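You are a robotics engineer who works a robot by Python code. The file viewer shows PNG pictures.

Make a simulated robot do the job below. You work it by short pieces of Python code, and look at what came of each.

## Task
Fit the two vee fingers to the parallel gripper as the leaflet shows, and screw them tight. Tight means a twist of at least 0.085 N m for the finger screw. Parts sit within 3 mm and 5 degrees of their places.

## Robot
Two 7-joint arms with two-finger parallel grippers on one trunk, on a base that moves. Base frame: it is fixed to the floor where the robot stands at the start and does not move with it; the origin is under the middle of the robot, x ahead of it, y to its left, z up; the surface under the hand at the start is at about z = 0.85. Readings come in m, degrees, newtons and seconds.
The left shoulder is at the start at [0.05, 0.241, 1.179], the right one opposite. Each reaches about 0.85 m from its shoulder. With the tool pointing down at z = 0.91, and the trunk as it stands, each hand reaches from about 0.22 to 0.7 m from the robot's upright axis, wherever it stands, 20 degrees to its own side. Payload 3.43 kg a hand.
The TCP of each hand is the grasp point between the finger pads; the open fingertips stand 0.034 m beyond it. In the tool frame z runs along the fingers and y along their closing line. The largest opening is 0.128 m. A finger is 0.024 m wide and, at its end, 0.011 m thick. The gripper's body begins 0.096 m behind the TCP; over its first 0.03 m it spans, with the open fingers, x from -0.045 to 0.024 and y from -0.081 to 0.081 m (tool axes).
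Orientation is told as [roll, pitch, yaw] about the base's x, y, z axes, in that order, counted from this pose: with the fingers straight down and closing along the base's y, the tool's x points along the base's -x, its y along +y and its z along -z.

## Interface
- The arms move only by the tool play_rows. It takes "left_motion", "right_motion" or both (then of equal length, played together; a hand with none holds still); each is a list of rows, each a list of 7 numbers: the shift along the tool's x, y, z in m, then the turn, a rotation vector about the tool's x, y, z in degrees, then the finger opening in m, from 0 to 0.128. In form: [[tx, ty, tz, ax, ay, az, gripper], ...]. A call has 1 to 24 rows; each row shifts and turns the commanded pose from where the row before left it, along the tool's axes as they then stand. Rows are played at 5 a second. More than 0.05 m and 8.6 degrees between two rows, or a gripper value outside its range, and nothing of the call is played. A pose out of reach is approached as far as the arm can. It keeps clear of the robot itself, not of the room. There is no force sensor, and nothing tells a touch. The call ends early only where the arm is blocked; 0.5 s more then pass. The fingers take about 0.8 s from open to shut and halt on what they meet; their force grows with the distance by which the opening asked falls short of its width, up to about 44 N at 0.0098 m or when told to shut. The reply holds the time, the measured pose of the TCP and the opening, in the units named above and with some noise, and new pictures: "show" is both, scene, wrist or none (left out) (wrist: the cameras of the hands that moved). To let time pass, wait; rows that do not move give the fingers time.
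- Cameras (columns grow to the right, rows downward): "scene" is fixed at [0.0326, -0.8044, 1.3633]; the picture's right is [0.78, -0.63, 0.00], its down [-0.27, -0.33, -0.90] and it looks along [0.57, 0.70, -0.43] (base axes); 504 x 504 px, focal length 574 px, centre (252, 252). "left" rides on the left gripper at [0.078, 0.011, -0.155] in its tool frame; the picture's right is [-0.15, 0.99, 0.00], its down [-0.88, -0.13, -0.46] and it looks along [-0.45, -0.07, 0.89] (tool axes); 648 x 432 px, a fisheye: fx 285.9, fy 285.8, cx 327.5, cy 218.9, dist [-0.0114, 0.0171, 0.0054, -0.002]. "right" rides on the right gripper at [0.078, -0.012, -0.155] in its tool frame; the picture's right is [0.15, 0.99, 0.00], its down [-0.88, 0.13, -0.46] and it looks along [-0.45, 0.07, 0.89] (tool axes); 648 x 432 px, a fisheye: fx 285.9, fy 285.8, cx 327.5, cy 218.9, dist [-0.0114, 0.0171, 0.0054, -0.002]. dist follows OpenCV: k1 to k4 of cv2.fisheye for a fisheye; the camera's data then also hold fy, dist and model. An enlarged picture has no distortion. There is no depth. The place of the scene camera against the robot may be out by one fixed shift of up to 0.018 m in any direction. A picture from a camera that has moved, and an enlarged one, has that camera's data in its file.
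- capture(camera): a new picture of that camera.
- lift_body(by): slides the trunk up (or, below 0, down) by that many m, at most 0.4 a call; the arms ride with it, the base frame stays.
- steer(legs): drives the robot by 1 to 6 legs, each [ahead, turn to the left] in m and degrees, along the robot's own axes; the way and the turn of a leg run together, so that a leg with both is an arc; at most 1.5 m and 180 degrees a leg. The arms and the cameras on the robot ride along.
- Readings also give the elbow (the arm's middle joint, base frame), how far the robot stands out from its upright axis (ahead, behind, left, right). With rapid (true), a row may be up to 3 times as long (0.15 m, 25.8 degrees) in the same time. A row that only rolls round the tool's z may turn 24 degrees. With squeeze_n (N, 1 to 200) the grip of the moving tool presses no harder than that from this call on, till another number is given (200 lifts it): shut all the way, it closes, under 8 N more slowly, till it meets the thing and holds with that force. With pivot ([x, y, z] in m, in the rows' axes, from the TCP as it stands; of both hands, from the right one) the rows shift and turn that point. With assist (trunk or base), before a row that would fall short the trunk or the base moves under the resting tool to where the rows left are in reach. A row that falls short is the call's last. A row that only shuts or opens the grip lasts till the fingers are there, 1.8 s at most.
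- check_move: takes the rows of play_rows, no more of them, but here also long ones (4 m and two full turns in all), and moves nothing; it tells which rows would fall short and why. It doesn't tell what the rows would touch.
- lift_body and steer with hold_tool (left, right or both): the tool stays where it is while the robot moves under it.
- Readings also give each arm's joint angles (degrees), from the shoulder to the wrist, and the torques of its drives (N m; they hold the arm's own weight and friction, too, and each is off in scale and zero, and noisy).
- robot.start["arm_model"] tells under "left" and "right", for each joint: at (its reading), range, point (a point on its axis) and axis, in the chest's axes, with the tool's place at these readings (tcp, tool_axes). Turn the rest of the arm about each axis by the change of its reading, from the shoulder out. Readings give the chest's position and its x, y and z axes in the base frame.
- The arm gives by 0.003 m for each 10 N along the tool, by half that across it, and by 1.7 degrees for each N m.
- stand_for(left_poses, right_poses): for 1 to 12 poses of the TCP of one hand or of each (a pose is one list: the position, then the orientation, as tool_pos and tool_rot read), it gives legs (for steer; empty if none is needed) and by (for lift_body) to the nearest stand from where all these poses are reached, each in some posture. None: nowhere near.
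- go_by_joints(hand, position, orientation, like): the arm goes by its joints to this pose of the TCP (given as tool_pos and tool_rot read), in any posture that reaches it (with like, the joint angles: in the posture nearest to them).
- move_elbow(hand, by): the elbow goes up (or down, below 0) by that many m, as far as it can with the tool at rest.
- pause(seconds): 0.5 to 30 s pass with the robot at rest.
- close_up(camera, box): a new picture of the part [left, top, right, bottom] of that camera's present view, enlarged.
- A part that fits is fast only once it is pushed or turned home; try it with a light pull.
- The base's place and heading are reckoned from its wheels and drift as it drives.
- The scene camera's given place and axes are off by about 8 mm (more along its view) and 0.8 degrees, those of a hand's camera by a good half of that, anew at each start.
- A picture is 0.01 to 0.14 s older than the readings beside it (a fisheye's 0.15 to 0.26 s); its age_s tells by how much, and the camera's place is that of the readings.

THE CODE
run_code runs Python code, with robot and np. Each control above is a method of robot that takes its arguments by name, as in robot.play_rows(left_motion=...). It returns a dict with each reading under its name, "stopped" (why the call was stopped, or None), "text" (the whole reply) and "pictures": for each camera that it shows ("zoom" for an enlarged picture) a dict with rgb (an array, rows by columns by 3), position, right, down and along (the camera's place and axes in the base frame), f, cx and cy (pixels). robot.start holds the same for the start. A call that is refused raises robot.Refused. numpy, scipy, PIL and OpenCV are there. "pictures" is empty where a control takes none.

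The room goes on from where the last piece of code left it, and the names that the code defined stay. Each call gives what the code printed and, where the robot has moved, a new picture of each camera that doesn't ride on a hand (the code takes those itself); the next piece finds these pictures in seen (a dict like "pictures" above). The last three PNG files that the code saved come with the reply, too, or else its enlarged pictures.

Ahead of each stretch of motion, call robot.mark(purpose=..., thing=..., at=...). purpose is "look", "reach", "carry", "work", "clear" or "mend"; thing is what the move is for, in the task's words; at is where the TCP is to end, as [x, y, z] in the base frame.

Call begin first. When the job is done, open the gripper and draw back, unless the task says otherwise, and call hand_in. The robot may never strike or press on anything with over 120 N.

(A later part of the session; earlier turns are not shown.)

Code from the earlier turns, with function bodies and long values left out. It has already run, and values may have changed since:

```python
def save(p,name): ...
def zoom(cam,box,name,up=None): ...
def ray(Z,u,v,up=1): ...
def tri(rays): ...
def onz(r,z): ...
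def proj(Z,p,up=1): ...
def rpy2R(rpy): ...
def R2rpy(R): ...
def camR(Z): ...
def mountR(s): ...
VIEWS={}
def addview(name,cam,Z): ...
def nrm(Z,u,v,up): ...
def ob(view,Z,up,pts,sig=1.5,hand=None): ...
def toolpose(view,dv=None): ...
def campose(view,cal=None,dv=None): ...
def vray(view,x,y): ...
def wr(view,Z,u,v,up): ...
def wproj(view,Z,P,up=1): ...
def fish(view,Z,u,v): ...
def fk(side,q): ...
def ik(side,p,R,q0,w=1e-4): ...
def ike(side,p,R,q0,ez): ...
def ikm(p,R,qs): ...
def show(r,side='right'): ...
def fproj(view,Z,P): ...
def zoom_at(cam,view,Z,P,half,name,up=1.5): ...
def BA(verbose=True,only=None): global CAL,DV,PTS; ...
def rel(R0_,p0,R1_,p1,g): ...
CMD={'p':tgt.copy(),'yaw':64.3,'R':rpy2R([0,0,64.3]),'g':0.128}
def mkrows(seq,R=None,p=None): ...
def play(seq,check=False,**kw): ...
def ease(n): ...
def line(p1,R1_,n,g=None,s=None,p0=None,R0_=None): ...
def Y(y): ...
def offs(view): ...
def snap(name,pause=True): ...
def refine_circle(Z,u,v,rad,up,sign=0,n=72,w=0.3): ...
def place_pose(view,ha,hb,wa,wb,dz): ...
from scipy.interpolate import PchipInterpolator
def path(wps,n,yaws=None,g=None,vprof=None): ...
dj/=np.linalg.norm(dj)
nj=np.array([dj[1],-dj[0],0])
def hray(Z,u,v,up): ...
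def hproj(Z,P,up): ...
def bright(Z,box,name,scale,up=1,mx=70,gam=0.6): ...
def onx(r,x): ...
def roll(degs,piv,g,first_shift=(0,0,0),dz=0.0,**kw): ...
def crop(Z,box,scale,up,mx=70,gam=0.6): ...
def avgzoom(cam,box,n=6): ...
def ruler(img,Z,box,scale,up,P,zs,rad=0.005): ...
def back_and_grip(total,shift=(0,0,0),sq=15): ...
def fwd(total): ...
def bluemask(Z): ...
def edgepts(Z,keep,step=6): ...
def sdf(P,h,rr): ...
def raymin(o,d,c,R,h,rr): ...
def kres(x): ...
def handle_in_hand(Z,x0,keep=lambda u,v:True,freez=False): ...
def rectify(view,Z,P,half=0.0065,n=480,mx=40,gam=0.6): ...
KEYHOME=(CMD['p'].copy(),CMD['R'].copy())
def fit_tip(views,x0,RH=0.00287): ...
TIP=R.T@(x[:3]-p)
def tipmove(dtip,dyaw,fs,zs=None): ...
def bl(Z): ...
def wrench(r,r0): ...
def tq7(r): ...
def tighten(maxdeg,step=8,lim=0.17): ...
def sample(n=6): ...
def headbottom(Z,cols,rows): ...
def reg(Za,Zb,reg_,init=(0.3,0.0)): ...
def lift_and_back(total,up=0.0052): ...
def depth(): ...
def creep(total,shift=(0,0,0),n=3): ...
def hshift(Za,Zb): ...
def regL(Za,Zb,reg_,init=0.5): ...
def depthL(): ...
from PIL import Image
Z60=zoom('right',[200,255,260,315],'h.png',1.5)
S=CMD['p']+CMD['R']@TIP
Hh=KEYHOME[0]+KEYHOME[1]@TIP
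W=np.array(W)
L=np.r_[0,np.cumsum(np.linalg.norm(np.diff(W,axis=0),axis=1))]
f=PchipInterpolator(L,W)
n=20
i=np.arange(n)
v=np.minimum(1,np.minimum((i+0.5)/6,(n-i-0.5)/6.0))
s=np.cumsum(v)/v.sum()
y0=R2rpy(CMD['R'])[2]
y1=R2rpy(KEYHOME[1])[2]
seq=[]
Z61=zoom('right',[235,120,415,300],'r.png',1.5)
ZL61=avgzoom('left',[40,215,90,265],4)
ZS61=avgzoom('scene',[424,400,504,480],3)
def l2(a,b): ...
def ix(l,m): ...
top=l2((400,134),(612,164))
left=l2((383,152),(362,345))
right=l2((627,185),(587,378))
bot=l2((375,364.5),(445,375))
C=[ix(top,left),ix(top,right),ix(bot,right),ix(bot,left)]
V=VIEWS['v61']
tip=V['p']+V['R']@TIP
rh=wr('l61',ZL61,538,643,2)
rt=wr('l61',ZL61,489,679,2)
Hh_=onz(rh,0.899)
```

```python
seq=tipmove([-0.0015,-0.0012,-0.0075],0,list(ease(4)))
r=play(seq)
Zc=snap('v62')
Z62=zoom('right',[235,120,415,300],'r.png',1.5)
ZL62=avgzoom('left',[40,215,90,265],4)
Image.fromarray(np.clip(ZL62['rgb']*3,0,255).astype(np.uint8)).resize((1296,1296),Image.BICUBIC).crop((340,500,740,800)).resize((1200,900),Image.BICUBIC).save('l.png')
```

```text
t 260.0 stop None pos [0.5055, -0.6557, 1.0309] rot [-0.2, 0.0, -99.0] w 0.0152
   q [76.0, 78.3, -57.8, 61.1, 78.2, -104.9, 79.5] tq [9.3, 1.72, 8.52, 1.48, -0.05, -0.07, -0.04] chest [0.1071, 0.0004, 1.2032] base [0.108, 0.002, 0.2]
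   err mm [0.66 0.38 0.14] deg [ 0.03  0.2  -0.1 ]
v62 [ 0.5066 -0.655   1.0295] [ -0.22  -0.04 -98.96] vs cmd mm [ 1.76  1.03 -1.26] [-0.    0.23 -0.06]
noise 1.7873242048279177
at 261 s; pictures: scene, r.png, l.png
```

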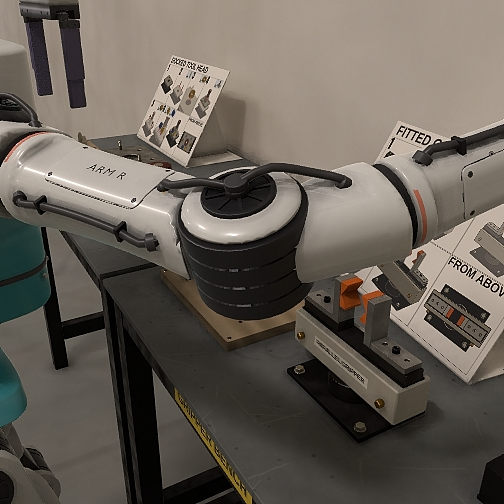

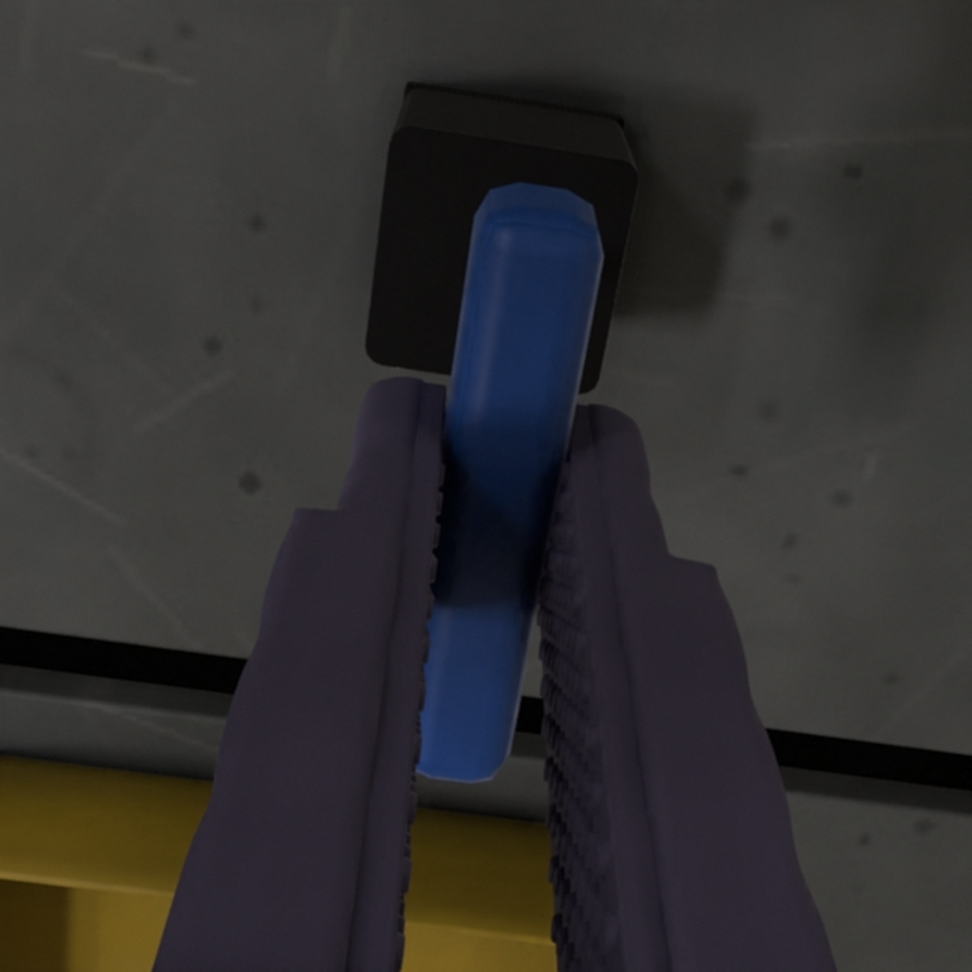

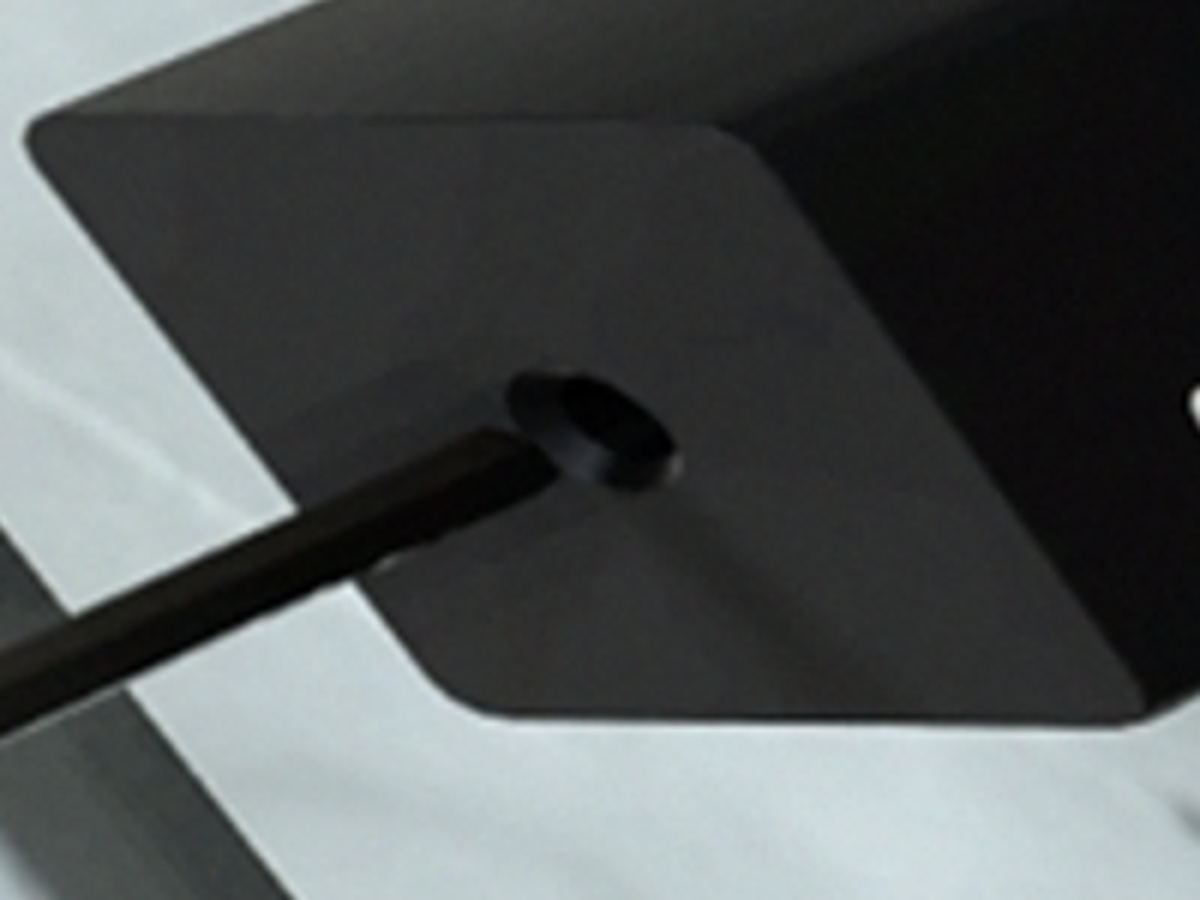

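```python
top=l2((407,126),(622,157.5)); left=l2((390,145),(366,345)); right=l2((638,180),(598,380)); bot=l2((380,364),(445,374))
C=[ix(top,left),ix(top,right),ix(bot,right),ix(bot,left)]
V=VIEWS['v62']; tip=V['p']+V['R']@TIP; print('tip',tip)
addview('l62','left',ZL62)
rh=wr('l62',ZL62,340+594/3,500+431/3,2); rt=wr('l62',ZL62,340+527/3,500+450/3,2)
Hh_=onz(rh,0.899)
for dz in (0.002,0.003,0.004):
    P=np.array([onz(wr('v62',Z62,c[0],c[1],1.5),tip[2]-dz) for c in C]); print(dz,np.round(np.linalg.norm(P-np.roll(P,1,0),axis=1)*1000,1),'hole-tip hand',np.round((P.mean(0)-tip)*1000,2),'left',np.round((Hh_-onz(rt,0.899+dz))*1000,2))
```

```text
tip [ 0.5061 -0.6546  0.9012]
0.002 [49.3 49.2 50.3 49.2] hole-tip hand [ 0.8  1.8 -2. ] left [ 0.12  2.27 -2.  ]
0.003 [49.5 49.4 50.4 49.4] hole-tip hand [ 0.79  1.51 -3.  ] left [ 0.56  0.51 -3.  ]
0.004 [49.7 49.6 50.6 49.6] hole-tip hand [ 0.79  1.22 -4.  ] left [ 1.   -1.25 -4.  ]
at 261 s; pictures: none, as the robot has not moved
```

```python
r0=robot.pause(seconds=0.5) if False else r
seq=tipmove([0.0004,0.0009,-0.010],0,[0.5,1,1,1,1],zs=[0.08,0.25,0.5,0.78,1.0])
r=play(seq); print('F',wrench(r,r0))
ZL63=avgzoom('left',[40,215,90,265],3)
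Image.fromarray(np.clip(ZL63['rgb']*3,0,255).astype(np.uint8)).resize((1296,1296),Image.BICUBIC).crop((340,500,740,800)).resize((1200,900),Image.BICUBIC).save('l.png')
Z63=zoom('right',[235,120,415,300],'r.png',1.5)
```

```text
t 261.9 stop None pos [0.5046, -0.6538, 1.0204] rot [0.1, -0.4, -98.9] w 0.0152
   q [74.0, 79.4, -58.1, 62.9, 79.5, -102.9, 80.6] tq [7.96, 2.44, 7.79, 1.85, 0.33, -0.21, 0.1] chest [0.1073, 0.0003, 1.2032] base [0.108, 0.002, 0.2]
   err mm [-0.64  1.38 -0.36] deg [-0.41 -0.04  0.  ]
F [ 0.1 -1.1  2.4]
noise 1.0830803126765285
at 262 s; pictures: scene, l.png, r.png
```

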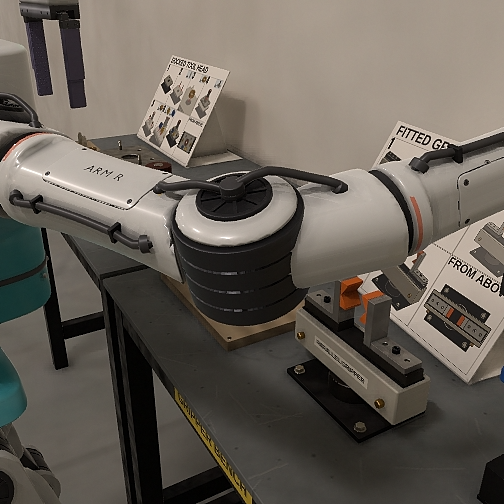

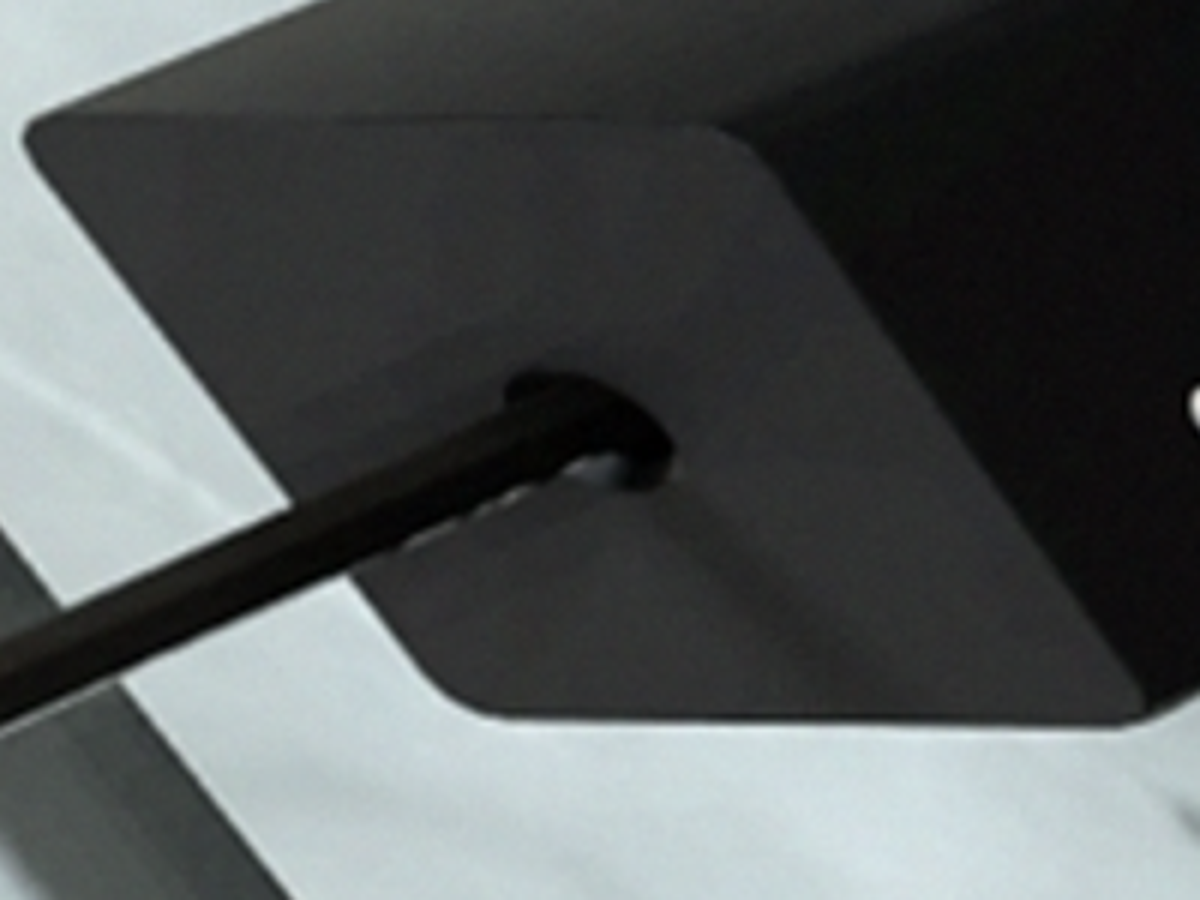

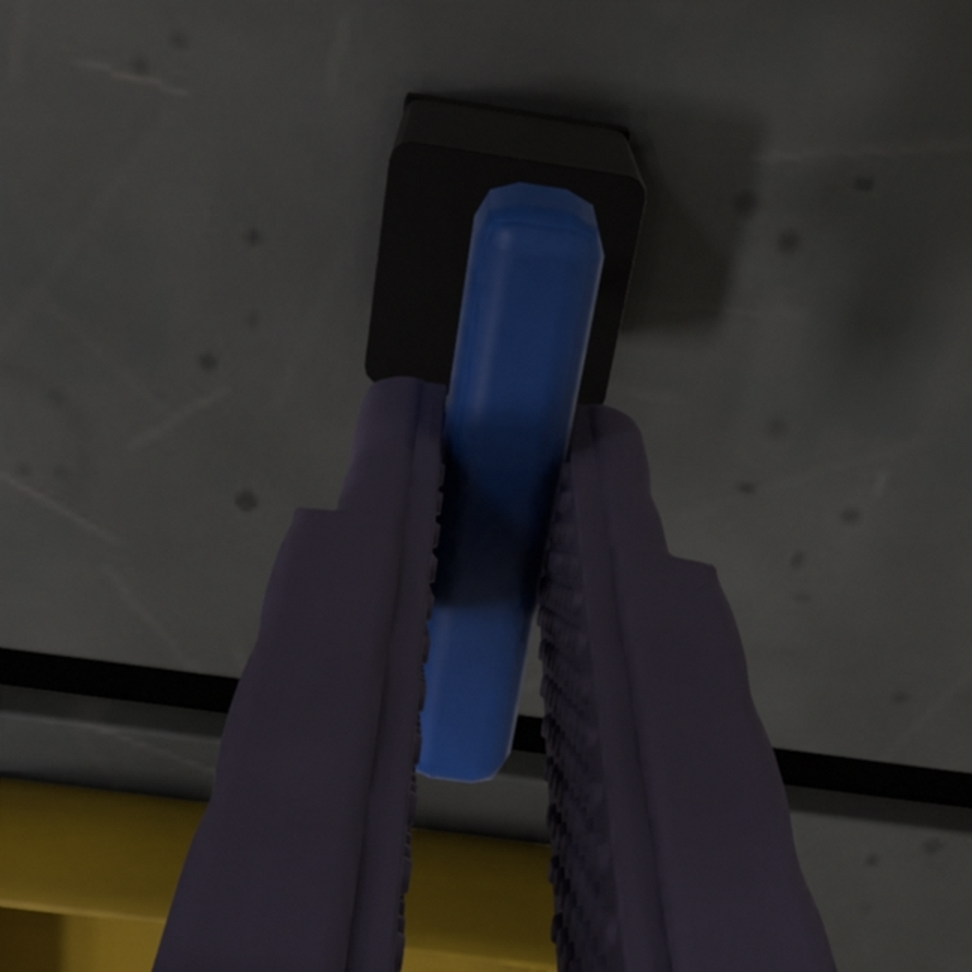

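```python
print([l for l in r['text'].split('\n') if 'elbow' in l])
seq=line([0.5059,-0.6551,0.9832],KEYHOME[1],8)
r0=r
r=play(seq,check=True); print('F',wrench(r,r0)); print([l for l in r['text'].split('\n') if 'elbow' in l])
Z64=zoom('right',[235,120,415,300],'r.png',1.5)
ZL64=avgzoom('left',[20,215,90,285],3)
Image.fromarray(np.clip(ZL64['rgb']*2.5,0,255).astype(np.uint8)).resize((1000,1000),Image.BICUBIC).save('l.png')
```

```text
['left_elbow: [0.3559, 0.4309, 1.3533]', 'right_elbow: [0.232, -0.5422, 1.1933]']
t 263.7 stop None pos [0.5062, -0.6542, 0.9831] rot [-0.1, 0.0, -99.0] w 0.0152
   q [68.7, 79.7, -59.3, 62.8, 82.2, -97.0, 80.7] tq [8.0, 3.61, 8.12, 1.08, 0.07, 0.02, 0.01] chest [0.1071, 0.0005, 1.2032] base [0.108, 0.002, 0.2]
   err mm [ 0.3  0.9 -0.1] deg [ 0.02  0.1  -0.1 ]
F [-0.3  1.  -0.6]
['left_elbow: [0.3559, 0.4309, 1.3533]', 'right_elbow: [0.2302, -0.5428, 1.1855]']
noise 1.7766345282752476
at 264 s; pictures: scene, r.png, l.png
```

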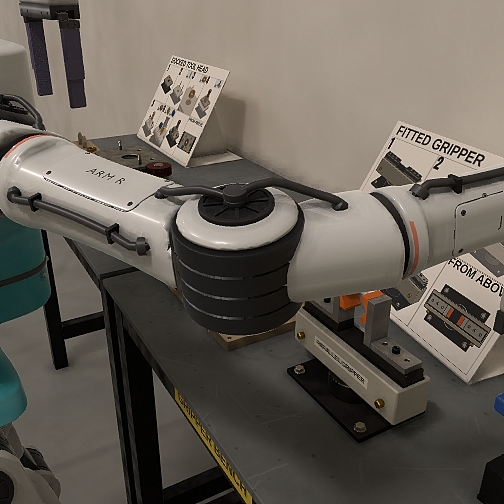

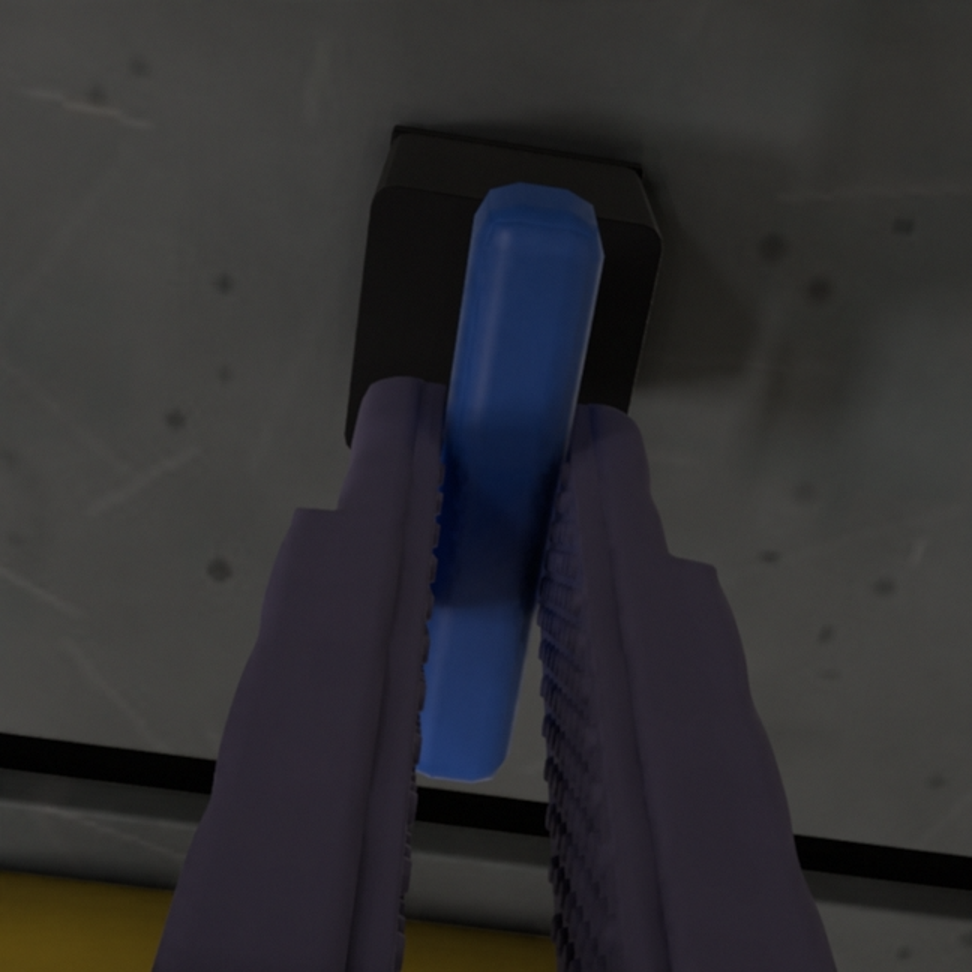

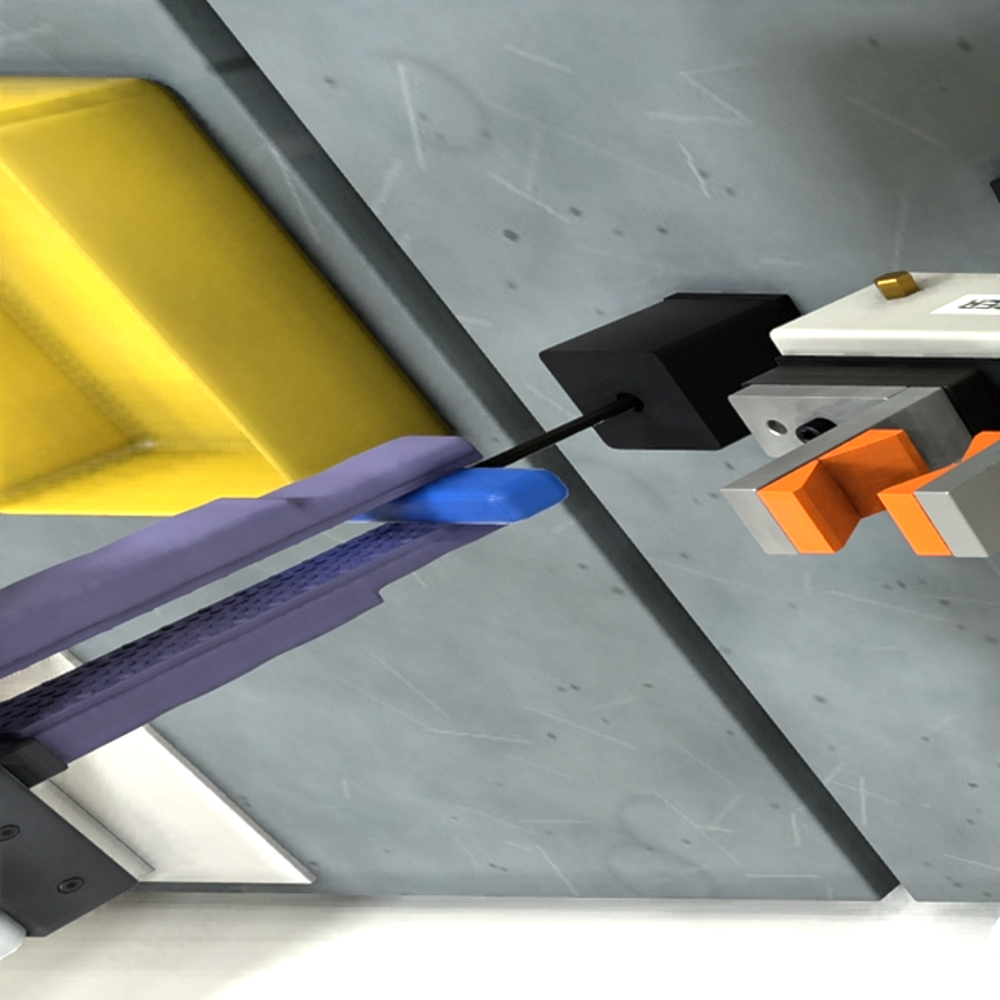

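```python
end=np.array([0.475,-0.665,1.10])
robot.mark(purpose='clear',thing='hex key',at=[float(x) for x in end])
p0=CMD['p'].copy()
seq=[(p0,CMD['R'],0.05)]+path([p0+[0,0,0.055],end],10,g=0.05)
for s_ in seq: print(np.round(s_[0],4))
r=play(seq,check=True)
robot.pause(seconds=1.0)
c=robot.capture(camera='right')
Image.fromarray(c['pictures']['right']['rgb']).resize((1296,864)).save('right_now.png')
ZL65=avgzoom('left',[20,200,140,320],3)
Image.fromarray(np.clip(ZL65['rgb']*2.0,0,255).astype(np.uint8)).resize((1000,1000),Image.BICUBIC).save('l.png')
Z=zoom('scene',[280,240,440,400],'s.png',2)
```

```text
[ 0.5059 -0.6551  0.9832]
[ 0.5059 -0.6551  0.9864]
[ 0.5059 -0.6551  0.996 ]
[ 0.5059 -0.6551  1.0117]
[ 0.5059 -0.6551  1.0328]
[ 0.5038 -0.6558  1.053 ]
[ 0.4963 -0.6582  1.0705]
[ 0.4878 -0.6609  1.0837]
[ 0.4809 -0.6631  1.0928]
[ 0.4765 -0.6645  1.0982]
[ 0.475 -0.665  1.1  ]
t 266.8 stop None pos [0.4734, -0.6631, 1.1006] rot [-0.1, 0.0, -99.0] w 0.0502
   q [85.3, 79.7, -54.6, 61.3, 73.2, -116.3, 76.5] tq [8.45, 0.16, 6.83, 2.04, -0.09, -0.02, -0.04] chest [0.1071, 0.0004, 1.2032] base [0.108, 0.002, 0.2]
   err mm [-1.6  1.9  0.6] deg [ 0.02  0.1  -0.1 ]
noise 2.471491890396071
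at 268 s; pictures: scene, right_now.png, l.png, s.png
```

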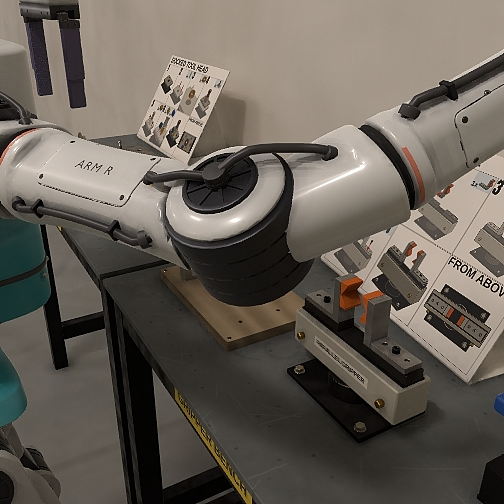

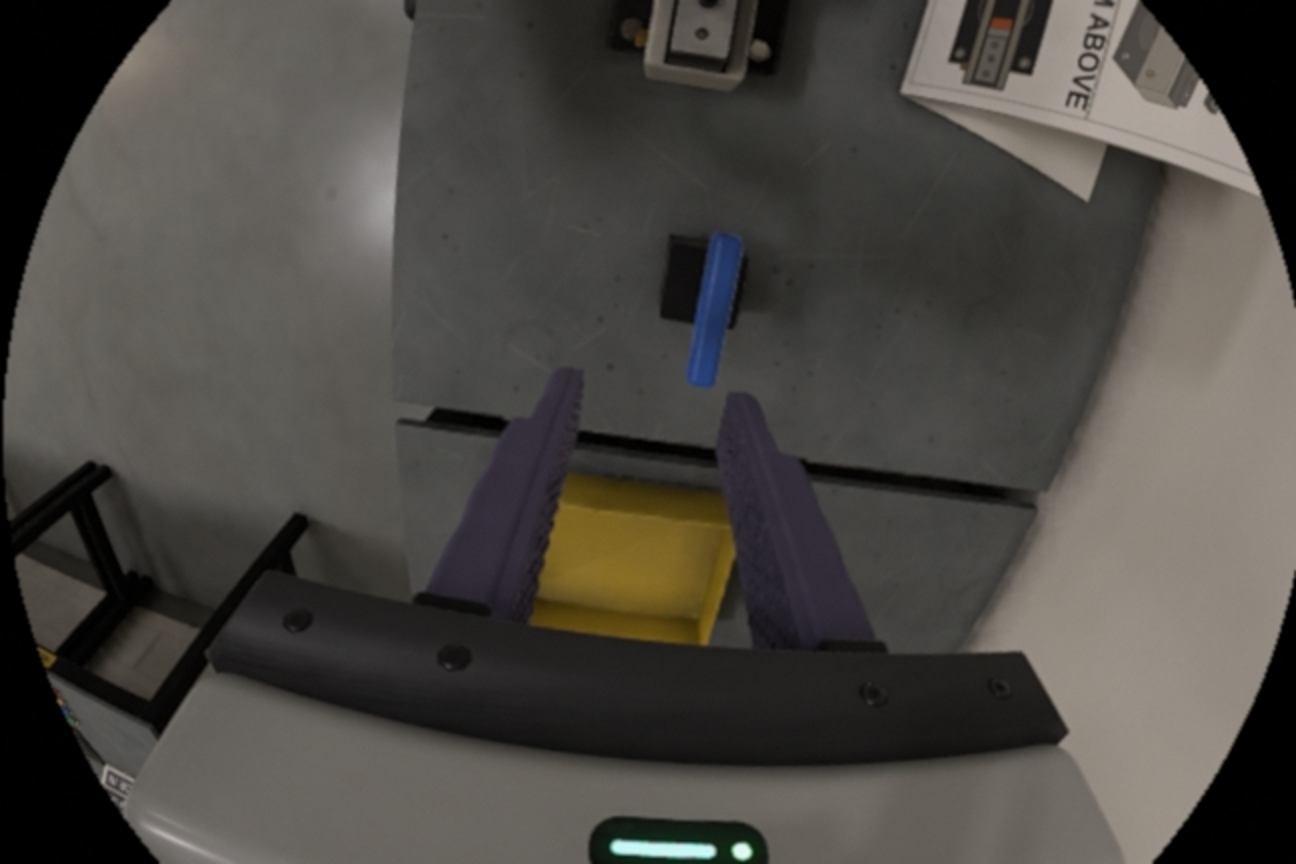

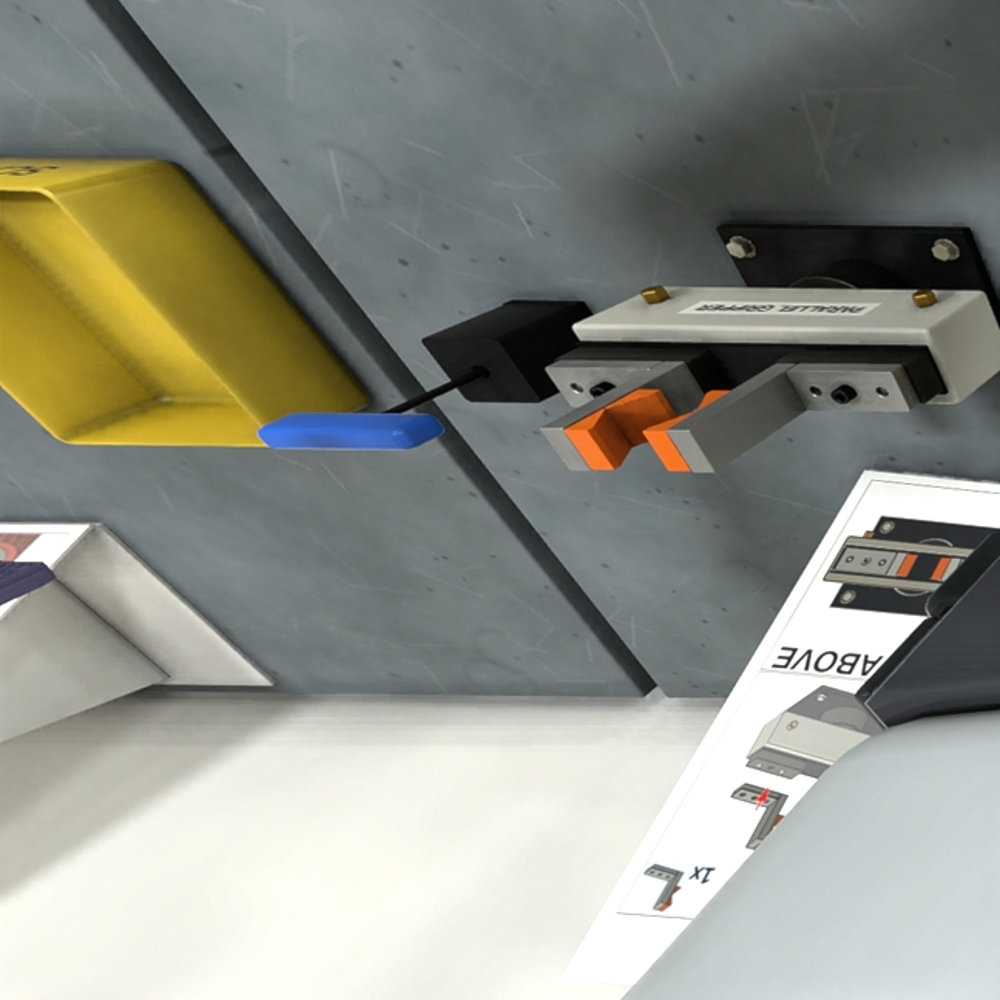

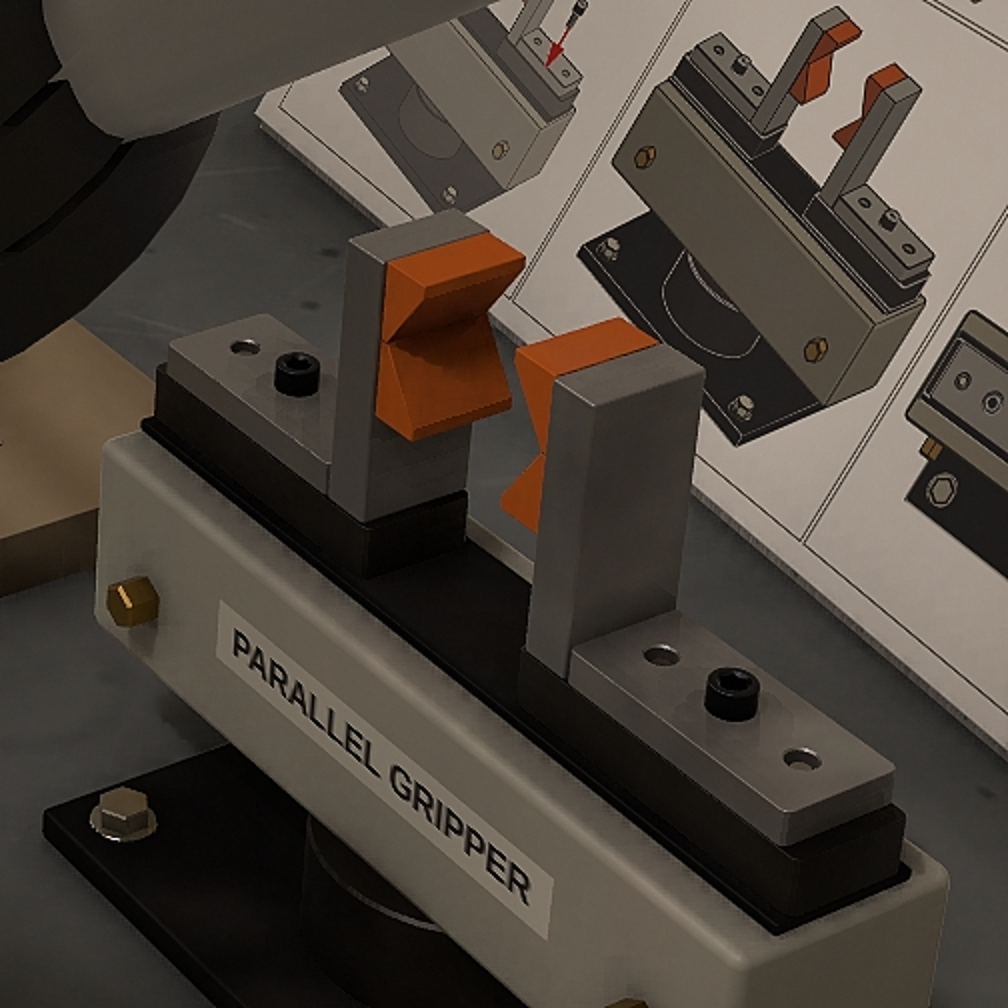

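Request:
hand_in()

```text
Handed in.
```

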